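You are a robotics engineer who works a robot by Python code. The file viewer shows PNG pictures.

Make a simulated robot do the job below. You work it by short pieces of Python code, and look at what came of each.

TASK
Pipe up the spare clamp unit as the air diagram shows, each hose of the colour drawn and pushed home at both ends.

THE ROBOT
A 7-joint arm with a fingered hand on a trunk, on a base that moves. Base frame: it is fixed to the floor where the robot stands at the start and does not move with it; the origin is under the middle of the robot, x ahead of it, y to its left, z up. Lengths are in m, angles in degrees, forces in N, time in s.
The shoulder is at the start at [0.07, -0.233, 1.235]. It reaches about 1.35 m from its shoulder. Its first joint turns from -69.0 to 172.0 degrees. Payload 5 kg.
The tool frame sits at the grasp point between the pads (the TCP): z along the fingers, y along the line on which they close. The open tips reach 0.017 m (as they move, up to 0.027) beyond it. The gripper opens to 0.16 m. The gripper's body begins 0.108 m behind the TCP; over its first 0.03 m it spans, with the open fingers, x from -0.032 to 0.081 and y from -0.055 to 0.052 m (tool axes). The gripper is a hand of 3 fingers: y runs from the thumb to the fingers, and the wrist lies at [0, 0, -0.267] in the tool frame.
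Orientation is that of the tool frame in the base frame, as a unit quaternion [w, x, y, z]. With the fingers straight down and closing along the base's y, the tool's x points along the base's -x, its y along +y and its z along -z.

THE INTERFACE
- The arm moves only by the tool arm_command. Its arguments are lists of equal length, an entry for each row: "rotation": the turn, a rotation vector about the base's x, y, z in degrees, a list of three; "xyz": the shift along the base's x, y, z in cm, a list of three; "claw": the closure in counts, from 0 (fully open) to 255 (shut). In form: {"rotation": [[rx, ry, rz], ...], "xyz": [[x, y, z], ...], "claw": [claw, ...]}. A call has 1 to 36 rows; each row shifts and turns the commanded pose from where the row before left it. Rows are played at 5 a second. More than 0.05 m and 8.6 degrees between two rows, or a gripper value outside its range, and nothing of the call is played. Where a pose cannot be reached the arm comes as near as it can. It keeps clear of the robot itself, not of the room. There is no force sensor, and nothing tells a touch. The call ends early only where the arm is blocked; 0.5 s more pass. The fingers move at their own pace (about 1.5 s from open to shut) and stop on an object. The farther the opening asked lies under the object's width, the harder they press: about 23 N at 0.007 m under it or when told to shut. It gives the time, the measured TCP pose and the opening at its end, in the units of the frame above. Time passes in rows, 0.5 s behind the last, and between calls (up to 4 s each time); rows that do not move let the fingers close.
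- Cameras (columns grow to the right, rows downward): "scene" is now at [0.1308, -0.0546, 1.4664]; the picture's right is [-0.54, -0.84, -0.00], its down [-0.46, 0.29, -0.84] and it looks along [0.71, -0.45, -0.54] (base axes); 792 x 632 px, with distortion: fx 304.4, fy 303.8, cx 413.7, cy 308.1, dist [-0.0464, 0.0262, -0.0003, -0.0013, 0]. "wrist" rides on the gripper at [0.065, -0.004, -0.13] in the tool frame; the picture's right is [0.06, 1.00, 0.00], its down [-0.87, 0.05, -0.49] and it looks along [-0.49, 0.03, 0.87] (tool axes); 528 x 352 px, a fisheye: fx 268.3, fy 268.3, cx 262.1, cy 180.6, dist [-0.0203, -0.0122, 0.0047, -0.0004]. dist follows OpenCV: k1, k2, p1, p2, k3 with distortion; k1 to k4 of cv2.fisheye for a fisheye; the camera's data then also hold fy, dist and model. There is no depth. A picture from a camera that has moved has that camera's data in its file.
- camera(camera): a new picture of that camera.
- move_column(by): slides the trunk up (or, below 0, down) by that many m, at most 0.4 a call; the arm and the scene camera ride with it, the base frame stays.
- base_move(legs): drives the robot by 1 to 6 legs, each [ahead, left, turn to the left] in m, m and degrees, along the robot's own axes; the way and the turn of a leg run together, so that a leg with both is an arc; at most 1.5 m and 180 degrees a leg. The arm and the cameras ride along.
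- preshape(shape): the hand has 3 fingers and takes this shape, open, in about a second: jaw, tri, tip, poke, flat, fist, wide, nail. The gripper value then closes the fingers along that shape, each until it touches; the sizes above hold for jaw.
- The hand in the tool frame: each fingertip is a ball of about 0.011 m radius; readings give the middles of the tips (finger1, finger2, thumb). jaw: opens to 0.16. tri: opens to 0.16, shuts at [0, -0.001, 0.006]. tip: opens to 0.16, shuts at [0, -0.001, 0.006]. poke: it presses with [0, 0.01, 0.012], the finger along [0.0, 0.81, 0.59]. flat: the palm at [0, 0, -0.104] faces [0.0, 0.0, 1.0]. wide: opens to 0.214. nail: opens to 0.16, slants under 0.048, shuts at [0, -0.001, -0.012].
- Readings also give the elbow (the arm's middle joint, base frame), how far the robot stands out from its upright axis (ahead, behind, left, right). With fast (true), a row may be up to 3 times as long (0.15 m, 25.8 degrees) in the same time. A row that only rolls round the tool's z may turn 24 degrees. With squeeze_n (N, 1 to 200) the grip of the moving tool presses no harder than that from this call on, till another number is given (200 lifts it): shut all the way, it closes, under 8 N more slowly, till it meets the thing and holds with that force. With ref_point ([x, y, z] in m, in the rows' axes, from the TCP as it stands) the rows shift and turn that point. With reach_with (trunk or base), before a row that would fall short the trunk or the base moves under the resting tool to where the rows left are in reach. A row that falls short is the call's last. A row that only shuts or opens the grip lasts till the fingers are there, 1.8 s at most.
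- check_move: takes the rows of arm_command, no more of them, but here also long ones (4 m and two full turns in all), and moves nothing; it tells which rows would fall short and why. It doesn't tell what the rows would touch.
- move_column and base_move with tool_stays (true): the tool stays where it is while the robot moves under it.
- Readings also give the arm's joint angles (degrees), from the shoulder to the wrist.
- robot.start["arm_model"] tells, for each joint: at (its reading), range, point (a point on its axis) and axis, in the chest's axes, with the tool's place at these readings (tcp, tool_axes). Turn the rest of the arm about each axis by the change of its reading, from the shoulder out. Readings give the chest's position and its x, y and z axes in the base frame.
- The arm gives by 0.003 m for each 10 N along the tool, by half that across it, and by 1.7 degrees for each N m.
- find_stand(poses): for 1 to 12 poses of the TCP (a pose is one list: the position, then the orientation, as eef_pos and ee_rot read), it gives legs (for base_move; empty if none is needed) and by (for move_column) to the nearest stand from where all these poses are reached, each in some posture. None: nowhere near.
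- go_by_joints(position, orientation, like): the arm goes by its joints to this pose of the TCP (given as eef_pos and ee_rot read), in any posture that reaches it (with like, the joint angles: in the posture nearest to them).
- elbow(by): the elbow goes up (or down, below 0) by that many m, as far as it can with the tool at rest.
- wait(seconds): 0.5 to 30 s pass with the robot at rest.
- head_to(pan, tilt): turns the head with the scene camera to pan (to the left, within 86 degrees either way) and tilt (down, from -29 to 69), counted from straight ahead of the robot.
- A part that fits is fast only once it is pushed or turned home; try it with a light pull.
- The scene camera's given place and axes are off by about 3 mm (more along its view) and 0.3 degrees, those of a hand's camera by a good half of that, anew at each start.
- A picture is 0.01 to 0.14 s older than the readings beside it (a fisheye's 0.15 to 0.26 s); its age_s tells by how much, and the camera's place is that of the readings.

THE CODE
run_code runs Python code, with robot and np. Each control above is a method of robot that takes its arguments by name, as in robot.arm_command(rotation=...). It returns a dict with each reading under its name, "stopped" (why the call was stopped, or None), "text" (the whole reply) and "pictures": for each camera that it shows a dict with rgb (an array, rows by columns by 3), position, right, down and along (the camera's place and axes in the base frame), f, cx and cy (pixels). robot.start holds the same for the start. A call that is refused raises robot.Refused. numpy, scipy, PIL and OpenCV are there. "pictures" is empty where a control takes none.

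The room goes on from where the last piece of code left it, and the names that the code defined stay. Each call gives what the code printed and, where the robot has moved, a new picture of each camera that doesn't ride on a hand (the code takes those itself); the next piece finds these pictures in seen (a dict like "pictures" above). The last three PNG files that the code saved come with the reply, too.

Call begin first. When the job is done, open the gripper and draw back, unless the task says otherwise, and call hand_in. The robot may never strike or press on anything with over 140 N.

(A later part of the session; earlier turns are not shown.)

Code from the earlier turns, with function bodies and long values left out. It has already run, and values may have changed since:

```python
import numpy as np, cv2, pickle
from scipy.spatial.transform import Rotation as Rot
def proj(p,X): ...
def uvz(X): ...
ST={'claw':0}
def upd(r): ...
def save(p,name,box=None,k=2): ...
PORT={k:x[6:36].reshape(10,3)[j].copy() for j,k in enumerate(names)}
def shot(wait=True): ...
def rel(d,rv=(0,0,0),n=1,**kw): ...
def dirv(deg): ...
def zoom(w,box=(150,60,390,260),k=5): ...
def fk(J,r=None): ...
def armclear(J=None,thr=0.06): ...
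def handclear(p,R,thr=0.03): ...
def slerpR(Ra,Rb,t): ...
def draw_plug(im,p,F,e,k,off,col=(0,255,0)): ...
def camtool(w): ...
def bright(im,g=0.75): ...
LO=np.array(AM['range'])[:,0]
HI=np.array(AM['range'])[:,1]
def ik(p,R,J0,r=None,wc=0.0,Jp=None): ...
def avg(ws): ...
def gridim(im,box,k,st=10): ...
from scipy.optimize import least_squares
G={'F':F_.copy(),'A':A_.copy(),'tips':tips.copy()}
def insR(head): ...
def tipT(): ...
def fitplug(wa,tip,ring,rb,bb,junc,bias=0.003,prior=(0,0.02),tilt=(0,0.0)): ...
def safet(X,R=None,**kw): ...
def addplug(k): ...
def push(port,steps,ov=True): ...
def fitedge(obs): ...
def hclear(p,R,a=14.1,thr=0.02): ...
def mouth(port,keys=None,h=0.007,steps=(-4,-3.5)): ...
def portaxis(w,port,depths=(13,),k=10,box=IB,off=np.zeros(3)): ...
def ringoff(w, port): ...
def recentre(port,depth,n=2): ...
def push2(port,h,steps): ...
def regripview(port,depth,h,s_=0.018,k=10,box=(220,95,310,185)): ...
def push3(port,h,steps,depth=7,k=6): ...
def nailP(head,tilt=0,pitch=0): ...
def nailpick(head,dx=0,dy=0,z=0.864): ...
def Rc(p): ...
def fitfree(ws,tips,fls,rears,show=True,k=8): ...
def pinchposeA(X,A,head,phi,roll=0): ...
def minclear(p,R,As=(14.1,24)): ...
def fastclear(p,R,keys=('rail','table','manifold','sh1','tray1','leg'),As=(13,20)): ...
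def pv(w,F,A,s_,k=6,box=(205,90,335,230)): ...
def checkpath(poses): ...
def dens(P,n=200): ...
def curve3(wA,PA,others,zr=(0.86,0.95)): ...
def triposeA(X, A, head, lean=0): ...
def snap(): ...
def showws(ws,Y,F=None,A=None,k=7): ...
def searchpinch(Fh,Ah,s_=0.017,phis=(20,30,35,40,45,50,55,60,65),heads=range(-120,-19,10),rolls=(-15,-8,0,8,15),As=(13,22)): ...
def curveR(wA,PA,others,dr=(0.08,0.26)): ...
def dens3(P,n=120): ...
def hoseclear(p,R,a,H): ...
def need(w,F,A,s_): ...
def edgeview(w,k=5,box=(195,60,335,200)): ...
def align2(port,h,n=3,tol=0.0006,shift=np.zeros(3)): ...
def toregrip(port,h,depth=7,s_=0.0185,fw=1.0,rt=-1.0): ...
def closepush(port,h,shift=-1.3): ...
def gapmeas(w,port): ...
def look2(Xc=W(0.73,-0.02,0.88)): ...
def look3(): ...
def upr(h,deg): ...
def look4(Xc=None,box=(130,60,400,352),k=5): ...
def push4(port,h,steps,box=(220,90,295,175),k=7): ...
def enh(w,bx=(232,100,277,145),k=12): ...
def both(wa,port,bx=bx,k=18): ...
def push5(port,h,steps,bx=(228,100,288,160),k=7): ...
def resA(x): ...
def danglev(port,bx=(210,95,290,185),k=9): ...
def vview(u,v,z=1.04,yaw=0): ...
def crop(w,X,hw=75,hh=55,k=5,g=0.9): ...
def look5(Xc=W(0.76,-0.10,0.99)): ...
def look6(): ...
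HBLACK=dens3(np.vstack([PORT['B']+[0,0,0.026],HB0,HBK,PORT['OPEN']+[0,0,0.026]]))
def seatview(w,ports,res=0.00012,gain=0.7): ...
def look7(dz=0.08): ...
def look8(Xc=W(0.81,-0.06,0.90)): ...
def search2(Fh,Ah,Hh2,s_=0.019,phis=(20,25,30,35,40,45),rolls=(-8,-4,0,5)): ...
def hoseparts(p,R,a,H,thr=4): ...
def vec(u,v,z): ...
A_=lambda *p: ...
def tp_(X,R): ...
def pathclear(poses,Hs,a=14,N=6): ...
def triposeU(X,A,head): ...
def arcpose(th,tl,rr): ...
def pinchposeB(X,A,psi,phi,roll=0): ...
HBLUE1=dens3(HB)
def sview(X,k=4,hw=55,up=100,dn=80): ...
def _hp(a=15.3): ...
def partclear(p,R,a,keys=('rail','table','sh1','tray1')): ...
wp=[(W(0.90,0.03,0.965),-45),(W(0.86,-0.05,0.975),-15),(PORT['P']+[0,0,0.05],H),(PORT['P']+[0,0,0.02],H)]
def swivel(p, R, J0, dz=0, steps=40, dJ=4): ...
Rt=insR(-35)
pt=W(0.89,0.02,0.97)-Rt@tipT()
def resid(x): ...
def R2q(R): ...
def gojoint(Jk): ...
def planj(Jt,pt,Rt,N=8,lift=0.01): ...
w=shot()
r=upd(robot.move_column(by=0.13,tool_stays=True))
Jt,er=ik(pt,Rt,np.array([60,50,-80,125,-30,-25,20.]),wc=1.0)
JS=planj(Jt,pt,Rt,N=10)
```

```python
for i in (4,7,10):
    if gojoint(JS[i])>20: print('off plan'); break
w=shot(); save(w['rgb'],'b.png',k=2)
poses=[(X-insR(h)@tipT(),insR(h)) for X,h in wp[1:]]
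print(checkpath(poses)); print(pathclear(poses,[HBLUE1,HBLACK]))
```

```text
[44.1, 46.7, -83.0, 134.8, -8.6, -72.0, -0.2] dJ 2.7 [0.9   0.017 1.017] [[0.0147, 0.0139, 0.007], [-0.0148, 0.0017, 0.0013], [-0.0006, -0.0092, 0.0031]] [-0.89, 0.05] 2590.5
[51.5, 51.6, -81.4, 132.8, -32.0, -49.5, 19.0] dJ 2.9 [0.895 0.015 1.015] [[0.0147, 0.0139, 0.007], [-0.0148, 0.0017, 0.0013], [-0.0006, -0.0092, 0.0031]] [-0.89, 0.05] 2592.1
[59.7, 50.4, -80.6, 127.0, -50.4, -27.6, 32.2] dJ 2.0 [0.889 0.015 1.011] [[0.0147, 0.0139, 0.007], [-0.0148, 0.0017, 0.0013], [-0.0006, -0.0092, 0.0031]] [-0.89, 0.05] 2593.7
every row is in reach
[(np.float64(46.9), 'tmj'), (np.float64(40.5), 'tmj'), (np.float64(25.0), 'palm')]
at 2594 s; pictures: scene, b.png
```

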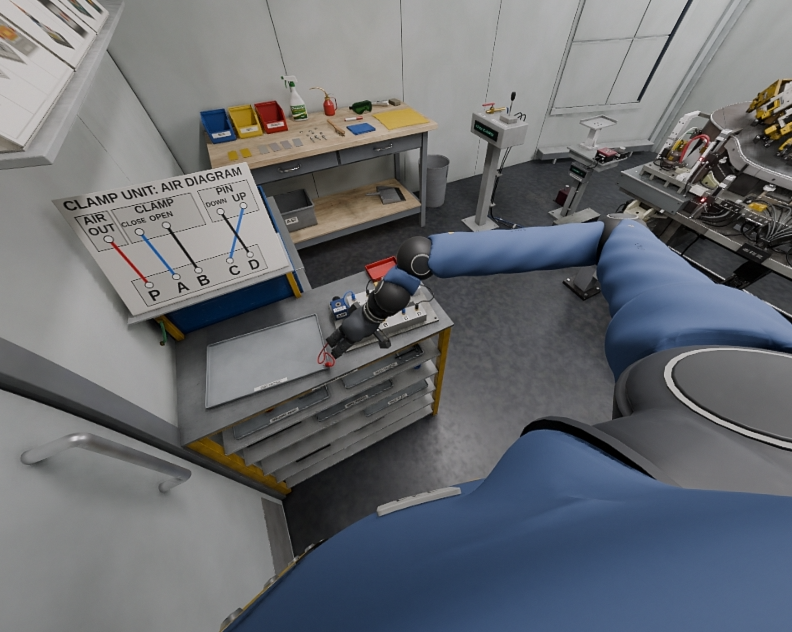

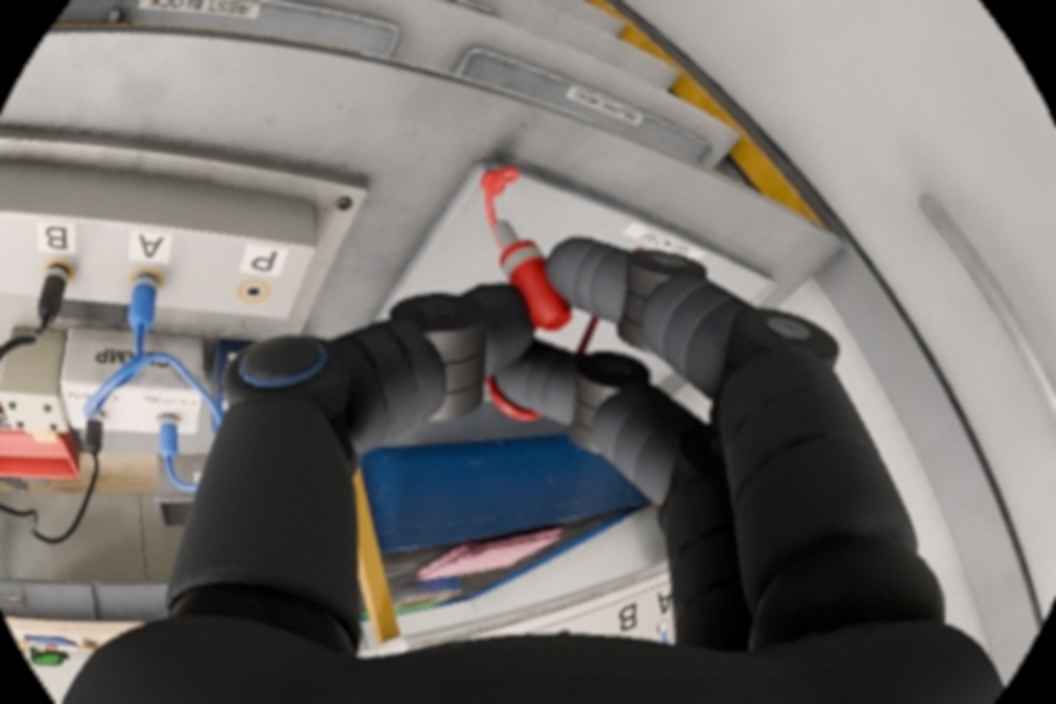

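```python
for (X,h) in wp[1:3]: safet(X,insR(h),step=0.015,astep=5)
r=upd(robot.move_column(by=-0.12,tool_stays=True)); print(r['joint angles'],r['elbow'],armclear(thr=0.1),uvz(ST['p']))
wa=avg([shot() for i in range(4)]); box=(230,95,295,175); tp,tR=camtool(wa); im=bright(zoom(wa,box,12),0.7); save(gridim(im,box,12),'a.png',k=1); save(wa['rgb'].astype(np.uint8),'b.png',k=2); print(wa['tips'])
```

```text
at [ 0.7798 -0.3674  1.0125] err mm [-0.8 -0.3 -0.6] deg 0.4 w 0.0009 J [63.9, 50.0, -79.1, 113.1, -54.0, -4.6, 9.1]
at [ 0.7438 -0.4041  0.997 ] err mm [ 0.1 -0.2  1. ] deg 0.5 w 0.0009 J [66.8, 47.0, -81.1, 102.2, -57.3, 5.1, -3.8]
[74.2, 48.5, -77.7, 107.4, -63.6, 9.0, 3.9] [0.3419, 0.0395, 1.2821] {} [ 0.841  -0.1034  0.9965]
[[ 0.0147  0.0139  0.007 ]
 [-0.0148  0.0017  0.0013]
 [-0.0006 -0.0092  0.0031]]
at 2602 s; pictures: scene, a.png, b.png
```

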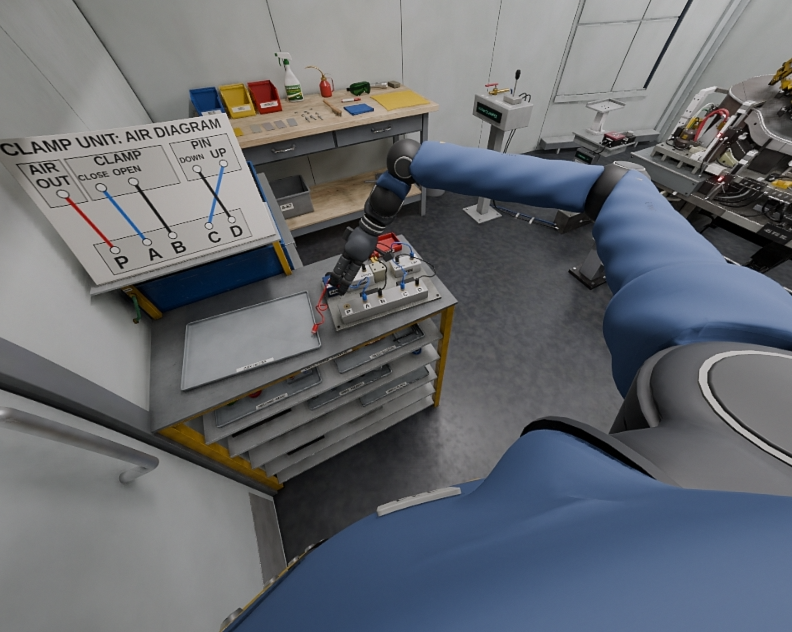

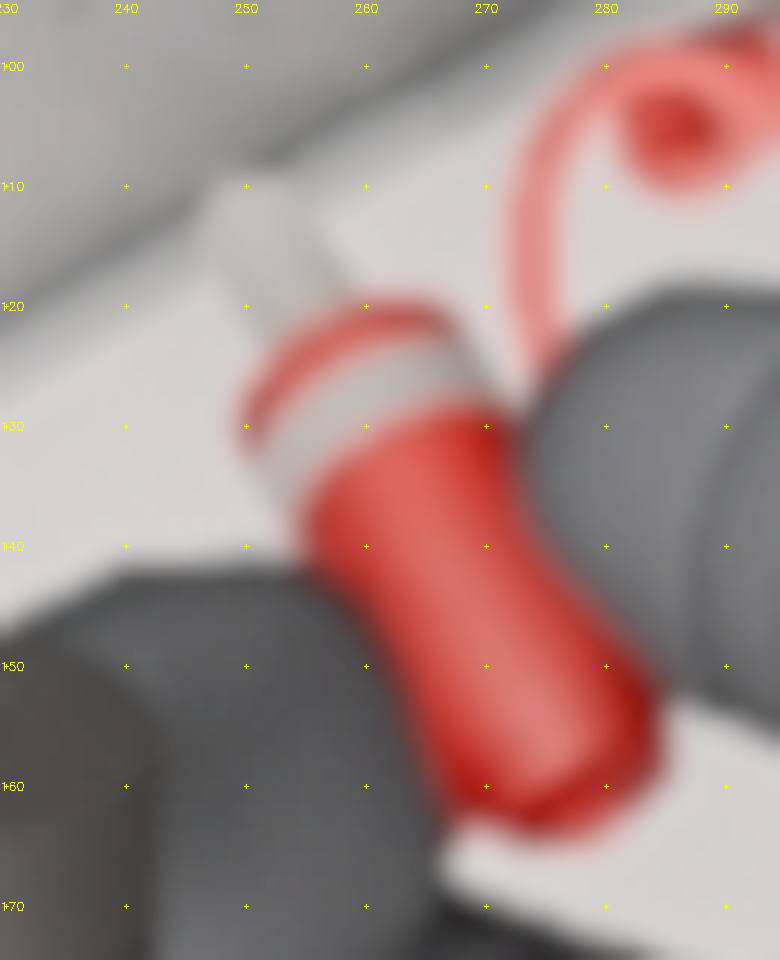

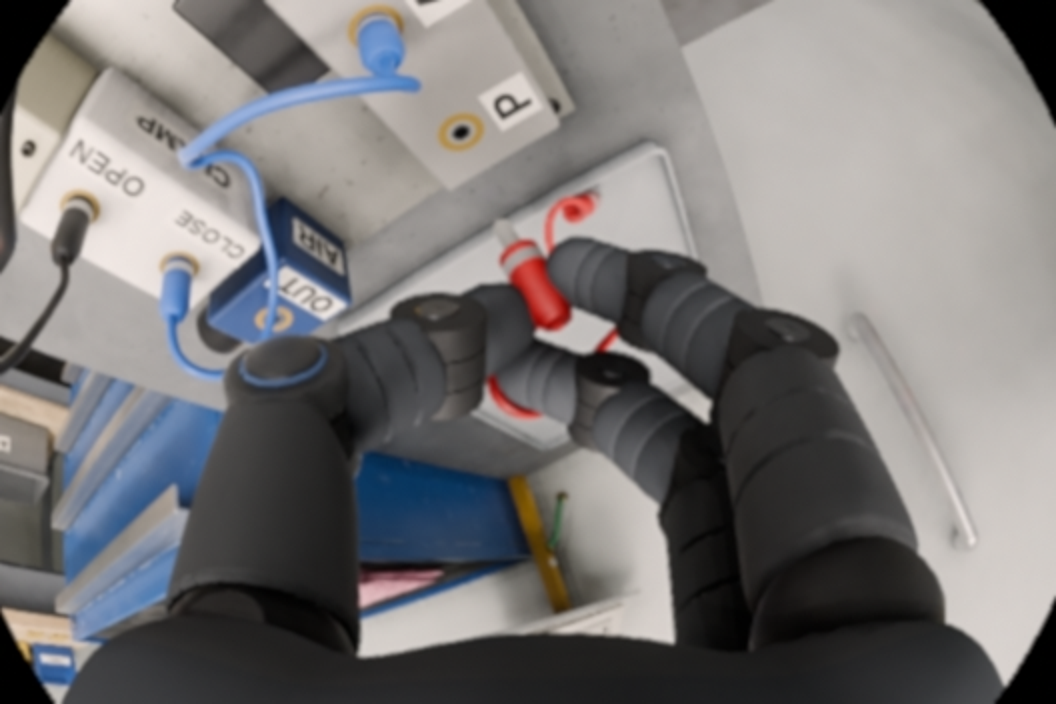

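```python
fitplug(wa,A_((246.3,113),(247.3,110.3),(250,108.8),(253,109.3)),A_((249.3,130),(250.3,126.5),(254,122),(259,119.5),(264,119.2),(267.3,121)),A_((251,131.5),(253,127.7),(257,124.3),(262,122.3),(267,122.3)),A_((254.3,137.5),(256,134),(260,130.7),(265,128.5),(269.5,128.2)),np.array([275,156.5]),bias=0,prior=(0,2.0))
print('lean from tool z',np.degrees(np.arccos(G['A'][2])))
tp,tR=camtool(wa); im=bright(zoom(wa,box,12),0.7); draw_plug(im,wa,tp+tR@G['F'],tR@G['A'],12,box[:2]); save(gridim(im,box,12),'a.png',k=1)
print(uvz(tR@G['A']))
for h in (-15,-10,-5,0,5):
    R_=insR(h); p_=PORT['P']+[0,0,-0.013]-R_@tipT()
    print(h,handclear(p_,R_,0.015),hoseclear(p_,R_,13,HBLUE1),hoseclear(p_,R_,22,HBLUE1),hoseclear(p_,R_,22,HBLACK))
```

```text
de,dl,s,tilt_l,tilt_e [ 0.24  1.22 17.43  0.1  -8.17] rms 0.96 F [ 0.0155 -0.004   0.0187] A [ 0.4634 -0.4295  0.7751]
lean from tool z 39.18553894945041
[-0.0611 -0.0756 -0.9953]
-15 {'manifold': (0.0, 'tnail')} (np.float64(1.2), 'tprox') (np.float64(-0.8), 'tprox') (np.float64(1.1), 'palm')
-10 {'manifold': (0.0, 'tnail')} (np.float64(4.9), 'tprox') (np.float64(3.1), 'tprox') (np.float64(1.9), 'palm')
-5 {'manifold': (0.0, 'tnail')} (np.float64(7.7), 'tmj') (np.float64(4.2), 'tmj') (np.float64(4.2), 'palm')
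0 {'manifold': (0.0, 'tnail')} (np.float64(11.5), 'tmj') (np.float64(9.3), 'tmj') (np.float64(2.5), 'palm')
5 {'manifold': (0.0, 'tnail')} (np.float64(16.6), 'tmj') (np.float64(13.2), 'tmj') (np.float64(-0.0), 'palm')
at 2602 s; pictures: a.png
```

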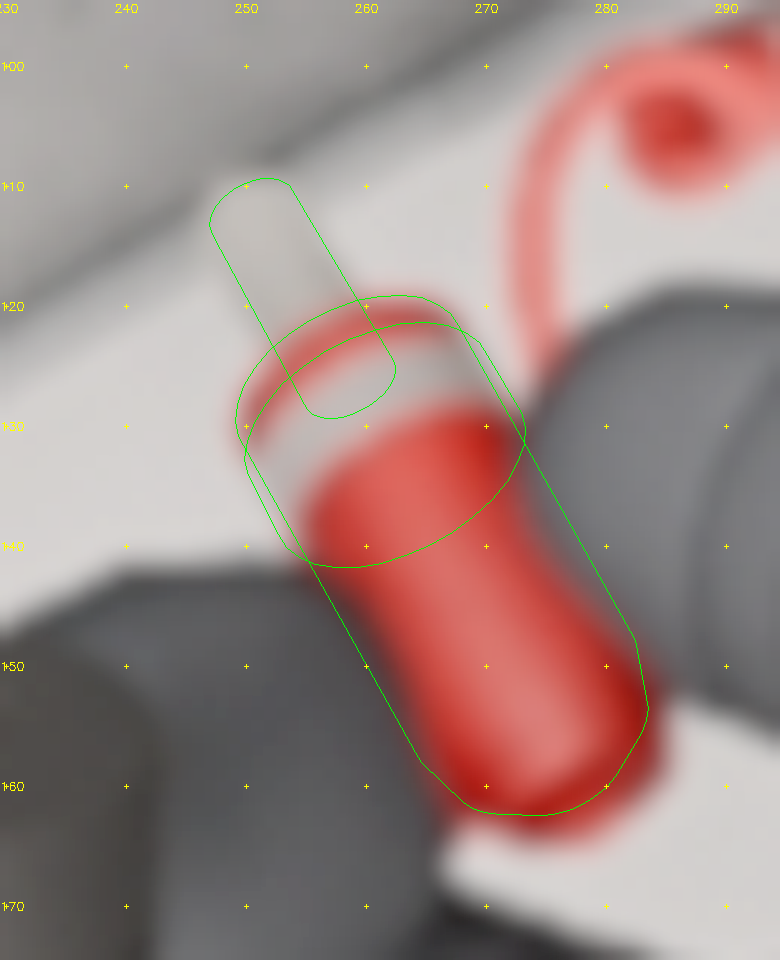

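```python
H=-3
safet(PORT['P']+[0,0,0.028],insR(H),step=0.01,astep=3)
w,o=align2('P',0.012,n=2)
w,o=align2('P',0.005,tol=0.0005)
push5('P',H,[(0,0,0)],bx=(225,85,295,165),k=10)
save(w['rgb'],'b.png',k=2)
```

```text
at [ 0.7406 -0.4051  0.9726] err mm [-1.   0.6  0.3] deg 0.1 w 0.0009 J [72.1, 47.6, -78.1, 102.0, -63.3, 15.8, -1.2]
ring [-0.8  0.5  0. ] need [ -1.    0.3 -15.5]
ring [1.8 0.2 0. ] need [ 2.7 -0.6 -0.3]
ring [-1.8  0.   0. ] need [-2.8  0.7  2. ]
ring [-1.5  0.   0. ] need [-2.7  0.7 -4.9]
ring [-0.8  2.   0. ] need [-0.2  2.8 -1.3]
ring [-1.5 -0.5  0. ] need [-0.9 -1.6  0.5]
ring [-0.5 -0.2  0. ] need [ 2.  -0.5 -1.2]
tip rel ring [-2.   0.3  6.1] dz 0.0 ring px [247.6 107.8] [[0.0147, 0.0139, 0.007], [-0.0148, 0.0017, 0.0013], [-0.0006, -0.0092, 0.0031]]
at 2612 s; pictures: scene, a.png, b.png
```

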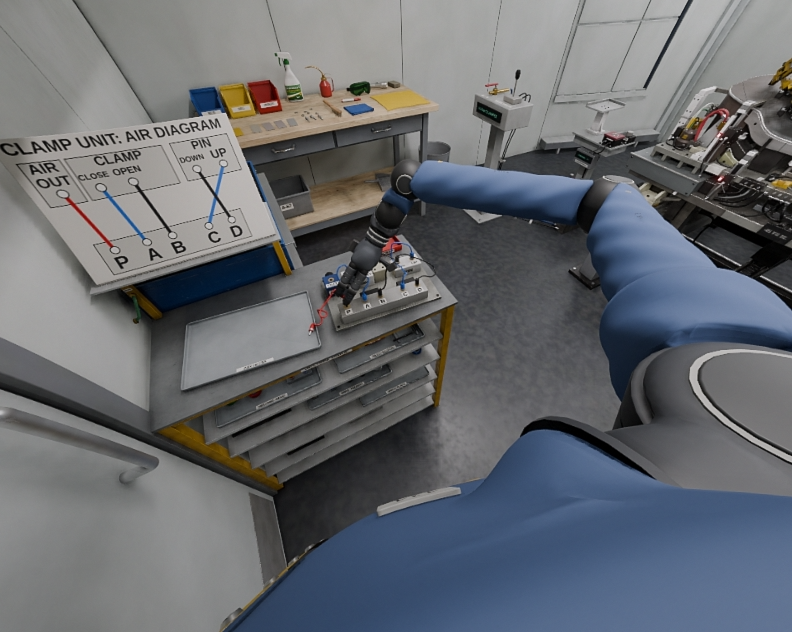

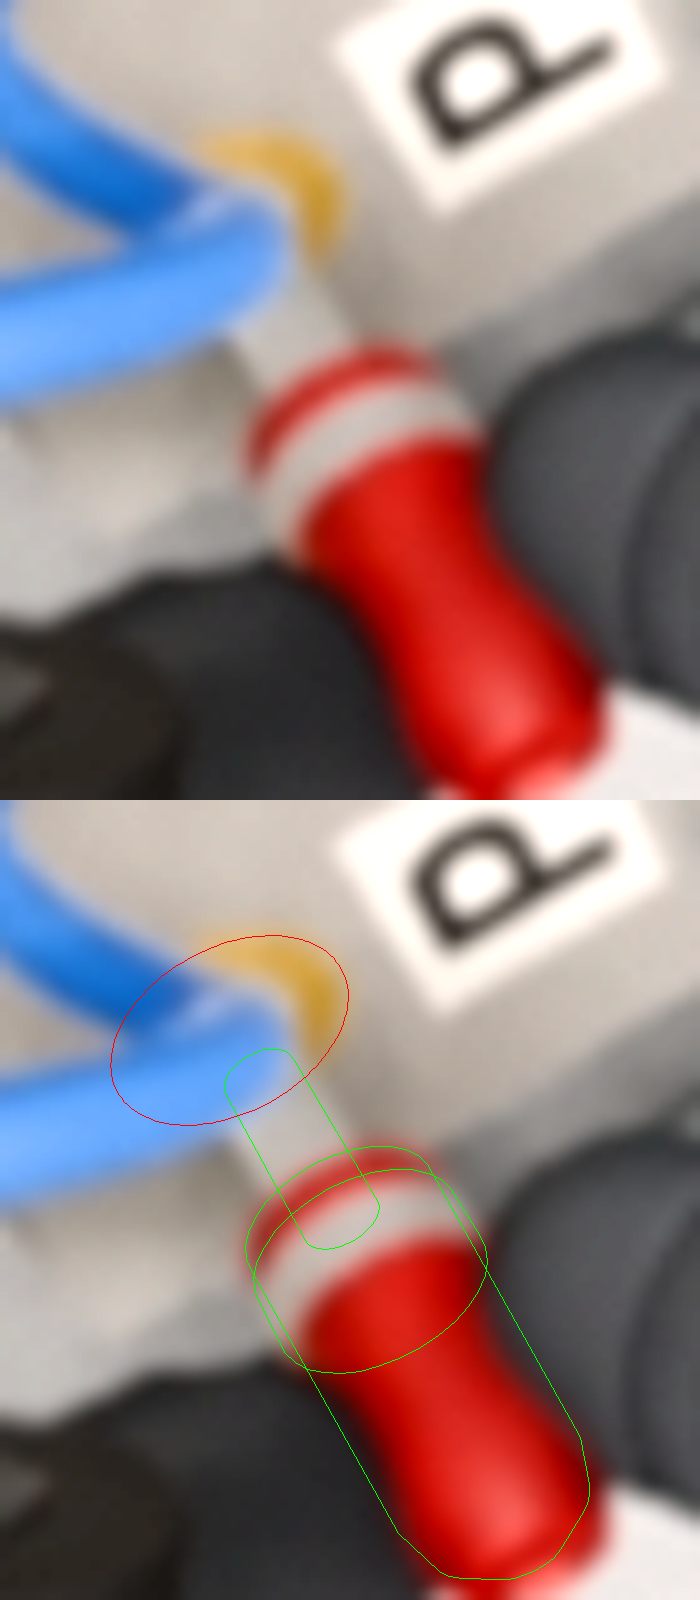

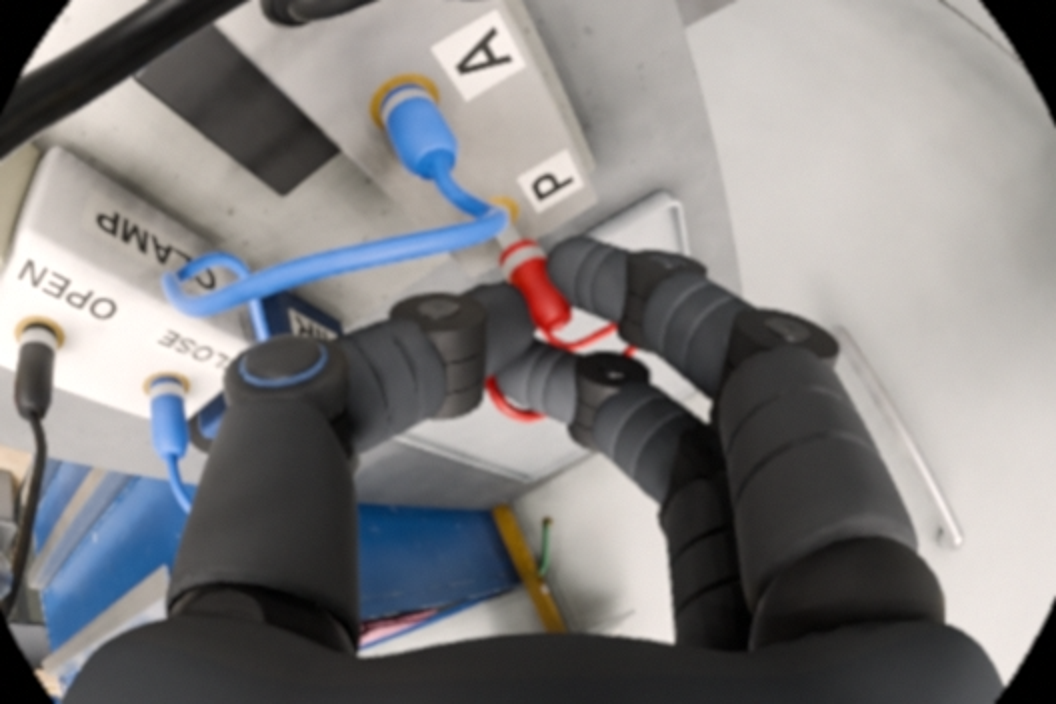

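```python
print('clear view earlier',uvz(ringoff(wa,'P'))*1000)
rel([0,0,0.006],n=2)
H=-12
safet(PORT['P']+[0,0,0.012],insR(H),step=0.01,astep=3)
push5('P',H,[(0,0,0)],bx=(225,80,295,150),k=10)
w=shot(); save(w['rgb'],'b.png',k=2)
```

```text
clear view earlier [-3.25 -1.5   0.  ]
at [ 0.7392 -0.4059  0.9573] err mm [-1.3 -0.7  1. ] deg 0.6 w 0.0009 J [68.6, 49.7, -76.3, 105.3, -59.0, 9.7, 6.2]
tip rel ring [ 1.1 -0.4 13. ] dz -0.1 ring px [242.9  98. ] [[0.0147, 0.0139, 0.007], [-0.0148, 0.0017, 0.0013], [-0.0006, -0.0092, 0.0031]]
at 2616 s; pictures: scene, a.png, b.png
```

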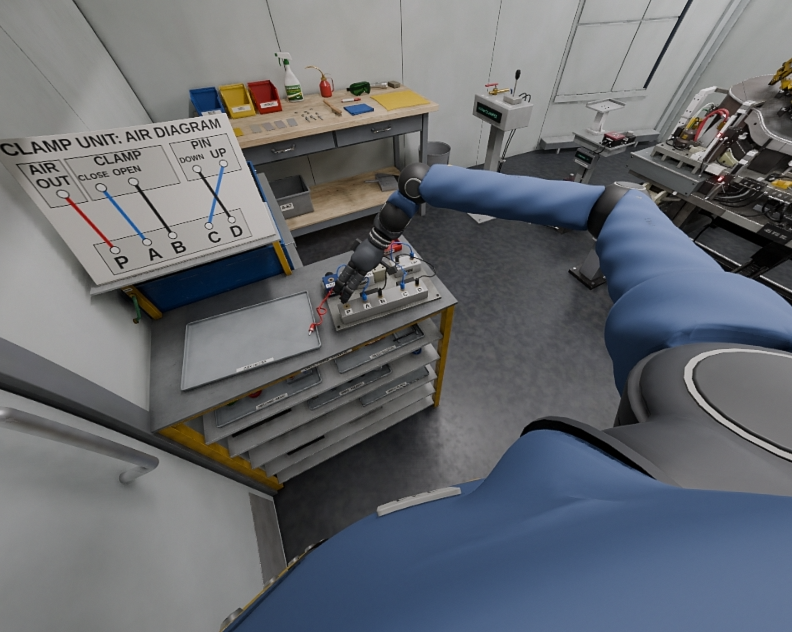

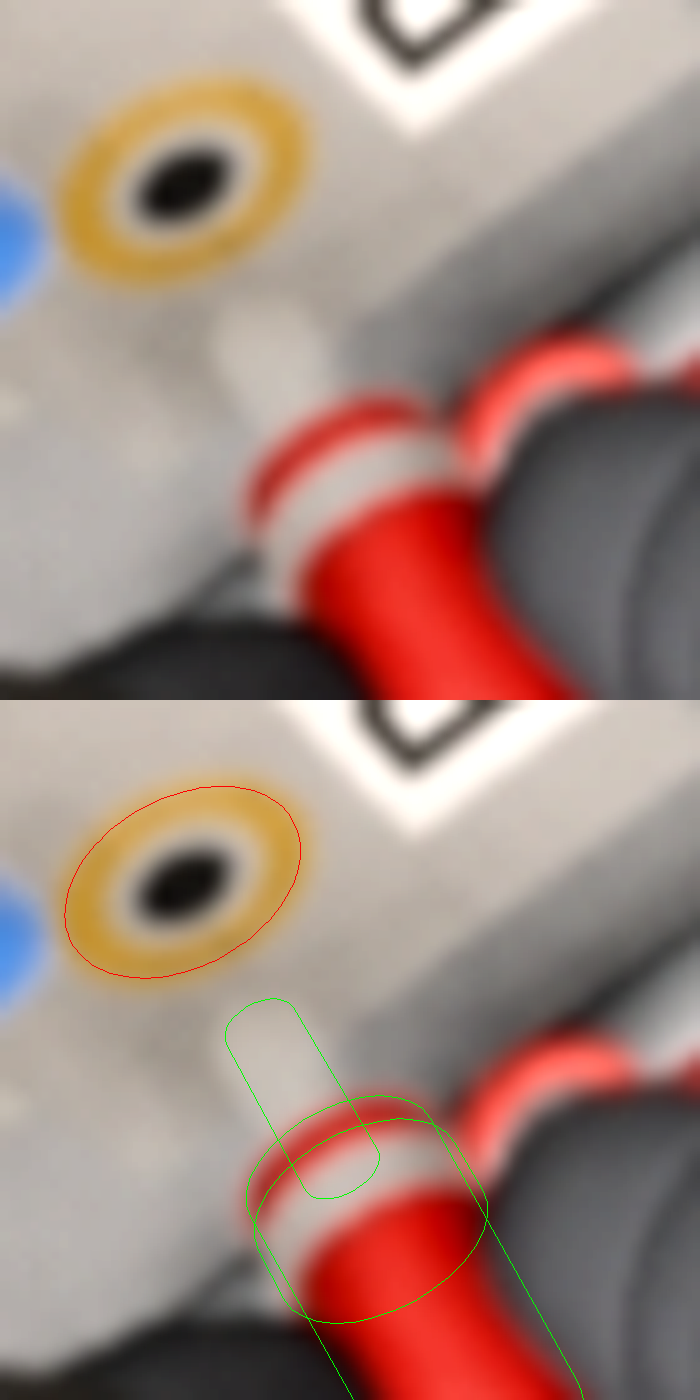

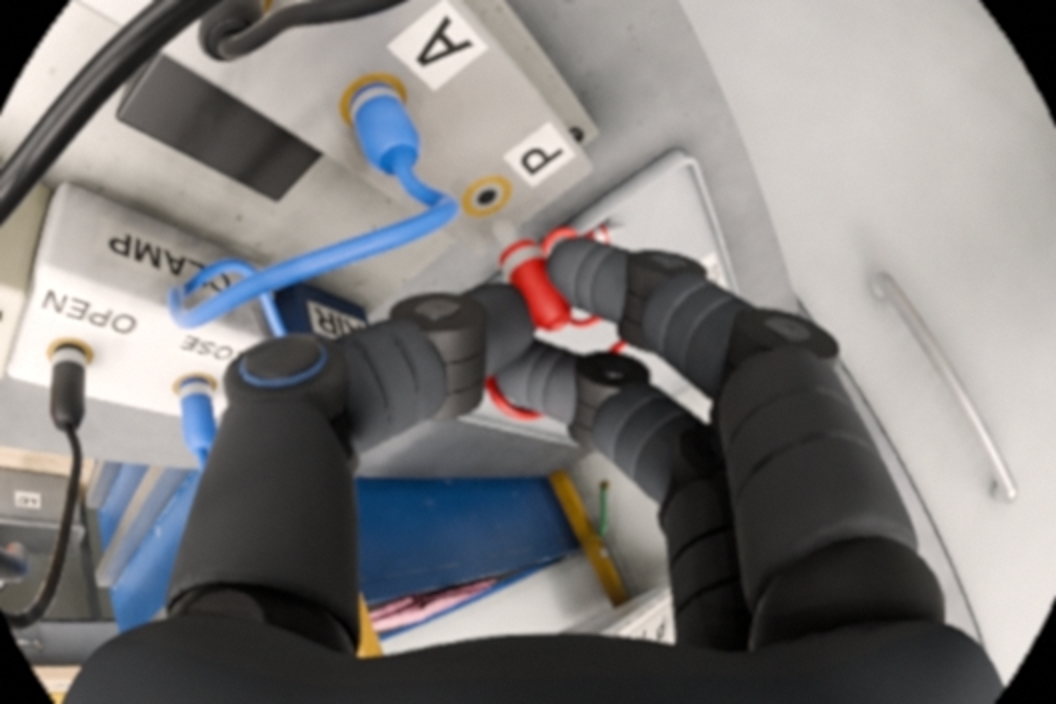

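```python
w,o=align2('P',0.008,n=2,tol=0.0005)
w,o=align2('P',0.004,n=2,tol=0.0005)
push5('P',H,[(0,0,0)],bx=(225,85,295,150),k=10)
```

```text
ring [0.2 0.2 0. ] need [-1.   0.6 -5. ]
ring [-0.8  0.   0. ] need [-0.4 -0.1  0.3]
ring [-0.8  0.   0. ] need [-0.4  0.  -3.7]
ring [ 0.8 -0.2  0. ] need [ 0.5  0.5 -0.7]
ring [-0.8  0.2  0. ] need [-0.8 -0.1  0.7]
tip rel ring [0.7 0.2 3.3] dz -0.1 ring px [247.8 108.3] [[0.0147, 0.0139, 0.007], [-0.0148, 0.0017, 0.0013], [-0.0006, -0.0092, 0.0031]]
at 2622 s; pictures: scene, a.png
```

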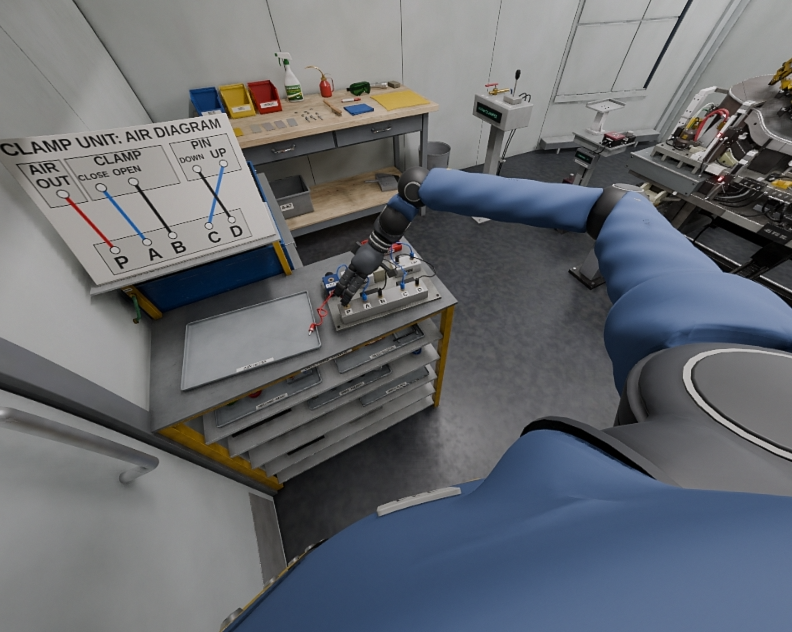

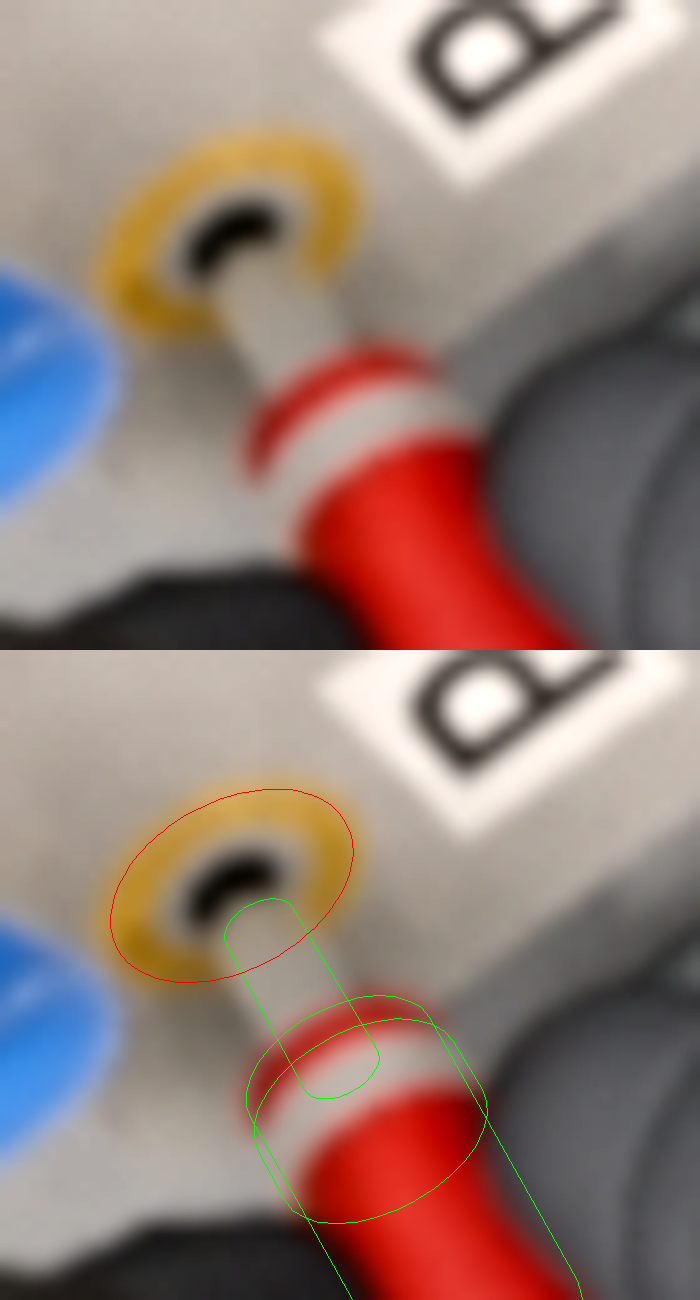

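```python
push5('P',H,[(-0.5,0,-2.5),(0,0,-2.5),(0,0,-2.5),(0,0,-2.5)],bx=(230,95,290,165),k=7)
```

```text
tip rel ring [-0.9 -0.4  2.1] dz -1.9 ring px [250.3 110.5] [[0.0147, 0.0139, 0.007], [-0.0148, 0.0017, 0.0013], [-0.0006, -0.0092, 0.0031]]
tip rel ring [ 0.7 -0.4 -1.8] dz -2.6 ring px [251.7 113.3] [[0.0147, 0.0139, 0.007], [-0.0148, 0.0017, 0.0013], [-0.0001, -0.0093, 0.0029]]
tip rel ring [-0.7 -0.7 -1.5] dz -0.1 ring px [252.7 113.9] [[0.0147, 0.0139, 0.007], [-0.0148, 0.0017, 0.0013], [-0.0001, -0.0093, 0.0029]]
tip rel ring [ 0.5 -0.7 -3. ] dz 0.0 ring px [253.  114.4] [[0.0147, 0.0139, 0.007], [-0.0148, 0.0017, 0.0013], [-0.0005, -0.0093, 0.0011]]
at 2629 s; pictures: scene, a.png
```

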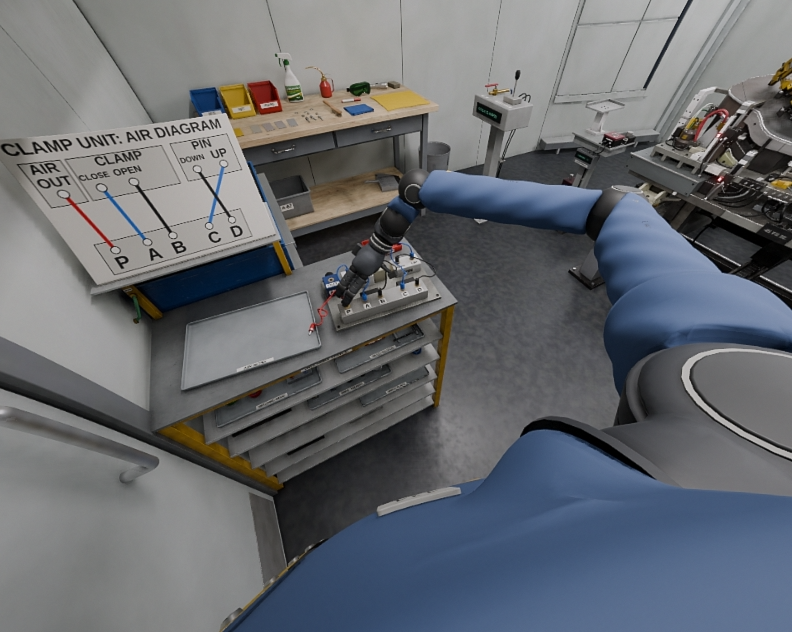

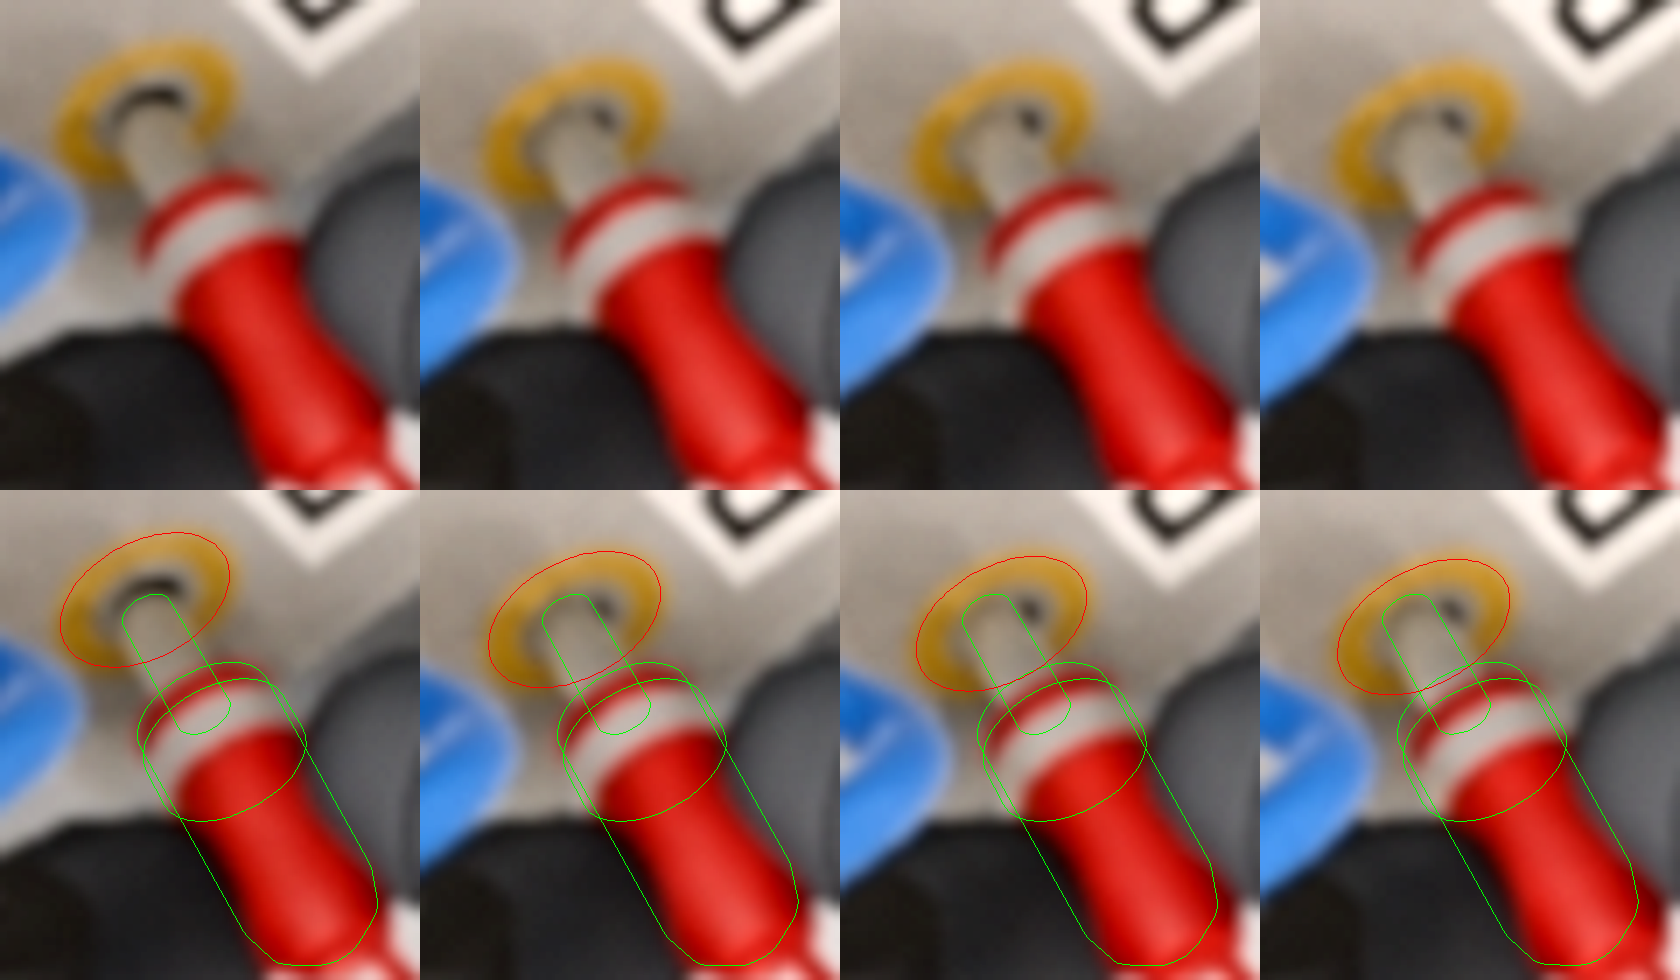

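```python
push5('P',H,[(0,0,6.5),(0,1.1,0),(0,0,-2.0),(0,0,-2.0)],bx=(230,95,290,165),k=7)
```

```text
tip rel ring [-0.6  0.  -1.3] dz 1.2 ring px [251.5 114.1] [[0.0147, 0.0139, 0.007], [-0.0148, 0.0017, 0.0013], [-0.0004, -0.0086, 0.003]]
tip rel ring [ 0.   1.  -1.6] dz 0.3 ring px [250.  114.7] [[0.0147, 0.0139, 0.007], [-0.0148, 0.0017, 0.0013], [-0.0004, -0.0086, 0.003]]
tip rel ring [-0.3  1.1 -1.9] dz -1.6 ring px [250.4 115.3] [[0.0147, 0.0139, 0.007], [-0.0148, 0.0017, 0.0013], [-0.0009, -0.0088, 0.0019]]
tip rel ring [ 0.6  0.5 -2.5] dz -0.7 ring px [251.1 114.8] [[0.0147, 0.0139, 0.007], [-0.0148, 0.0017, 0.0013], [-0.0009, -0.0088, 0.0019]]
at 2635 s; pictures: scene, a.png
```

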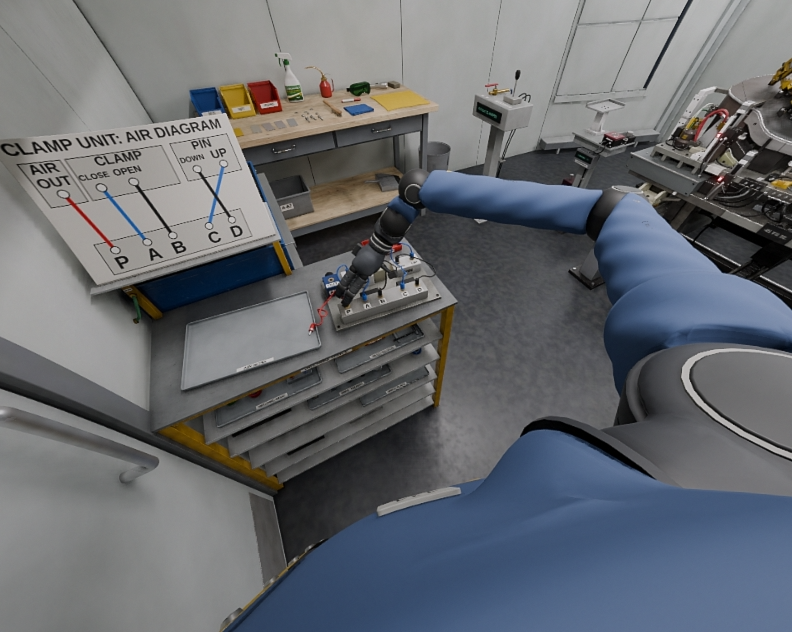

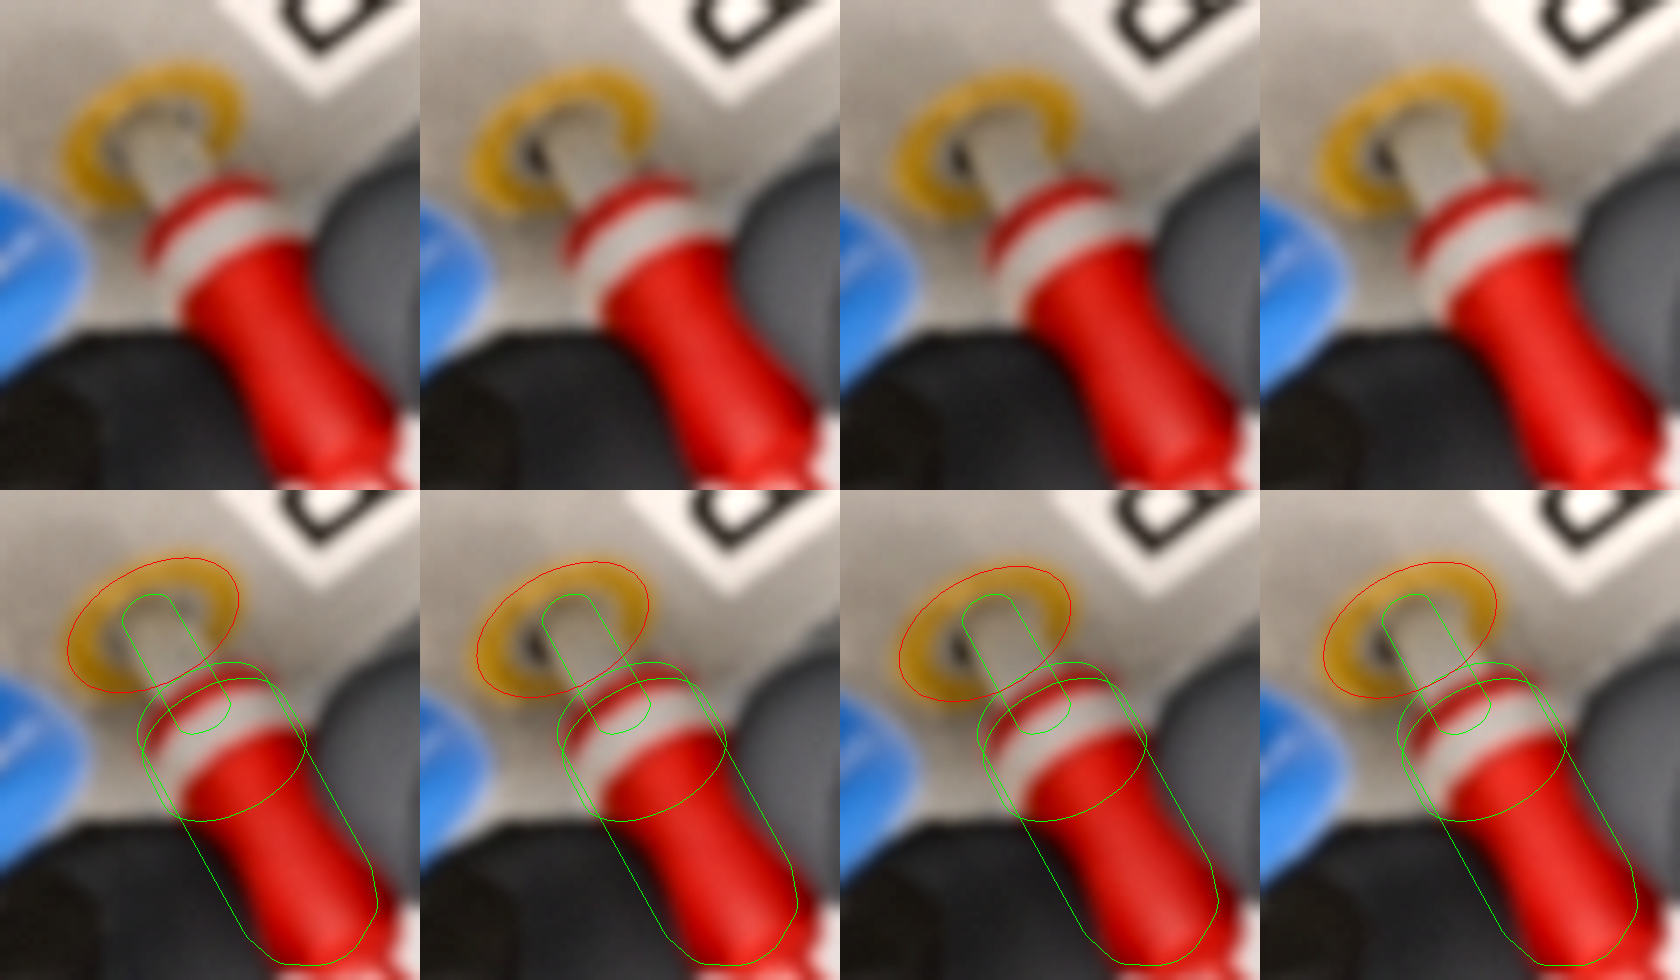

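```python
rel([0,0,0.006],n=2)
sh=dirv(H)*0.0012
def align3(port,h,hd,fw,rt,n=3,tol=0.45):
    for i in range(n+1):
        ds=[]
        for k_ in range(2):
            w=shot(); o=ringoff(w,port); tp,tR=camtool(w); d=tp+tR@tipT()-PORT[port]-o; ds.append([d@dirv(hd)*1e3,d@dirv(hd+90)*1e3,d[2]*1e3])
        d=np.mean(ds,0); er=np.array([fw,rt,h])-d; print('rel',d.round(1),'px',proj(w,PORT[port]+o).round(1))
        if i==n or (np.hypot(*er[:2])<tol and abs(er[2])<1.5): break
        rel((dirv(hd)*er[0]+dirv(hd+90)*er[1])*0.8/1e3+[0,0,er[2]/1e3 if abs(er[2])>1.2 else 0],n=1)
align3('P',1.0,H,1.2,0.1)
push5('P',H,[(0,0,0),(0,0,-2.0),(0,0,-2.0)],bx=(230,95,290,165),k=8)
```

```text
rel [0.1 1.3 1. ] px [248.1 112. ]
rel [0.8 0.9 1.4] px [248.  110.8]
rel [ 1.  -0.3  1.6] px [249.9 109.4]
tip rel ring [ 1.3 -0.4  0.9] dz 0.0 ring px [249.7 109.8] [[0.0147, 0.0139, 0.007], [-0.0148, 0.0017, 0.0013], [-0.0002, -0.0088, 0.0034]]
tip rel ring [ 1.7  0.  -0.2] dz -0.9 ring px [249.7 111.1] [[0.0147, 0.0139, 0.007], [-0.0148, 0.0017, 0.0013], [-0.0002, -0.0088, 0.0034]]
tip rel ring [ 1.5 -0.1 -2.2] dz -2.2 ring px [251.2 113.1] [[0.0147, 0.0139, 0.007], [-0.0148, 0.0017, 0.0013], [-0.0002, -0.0088, 0.0034]]
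at 2645 s; pictures: scene, a.png
```

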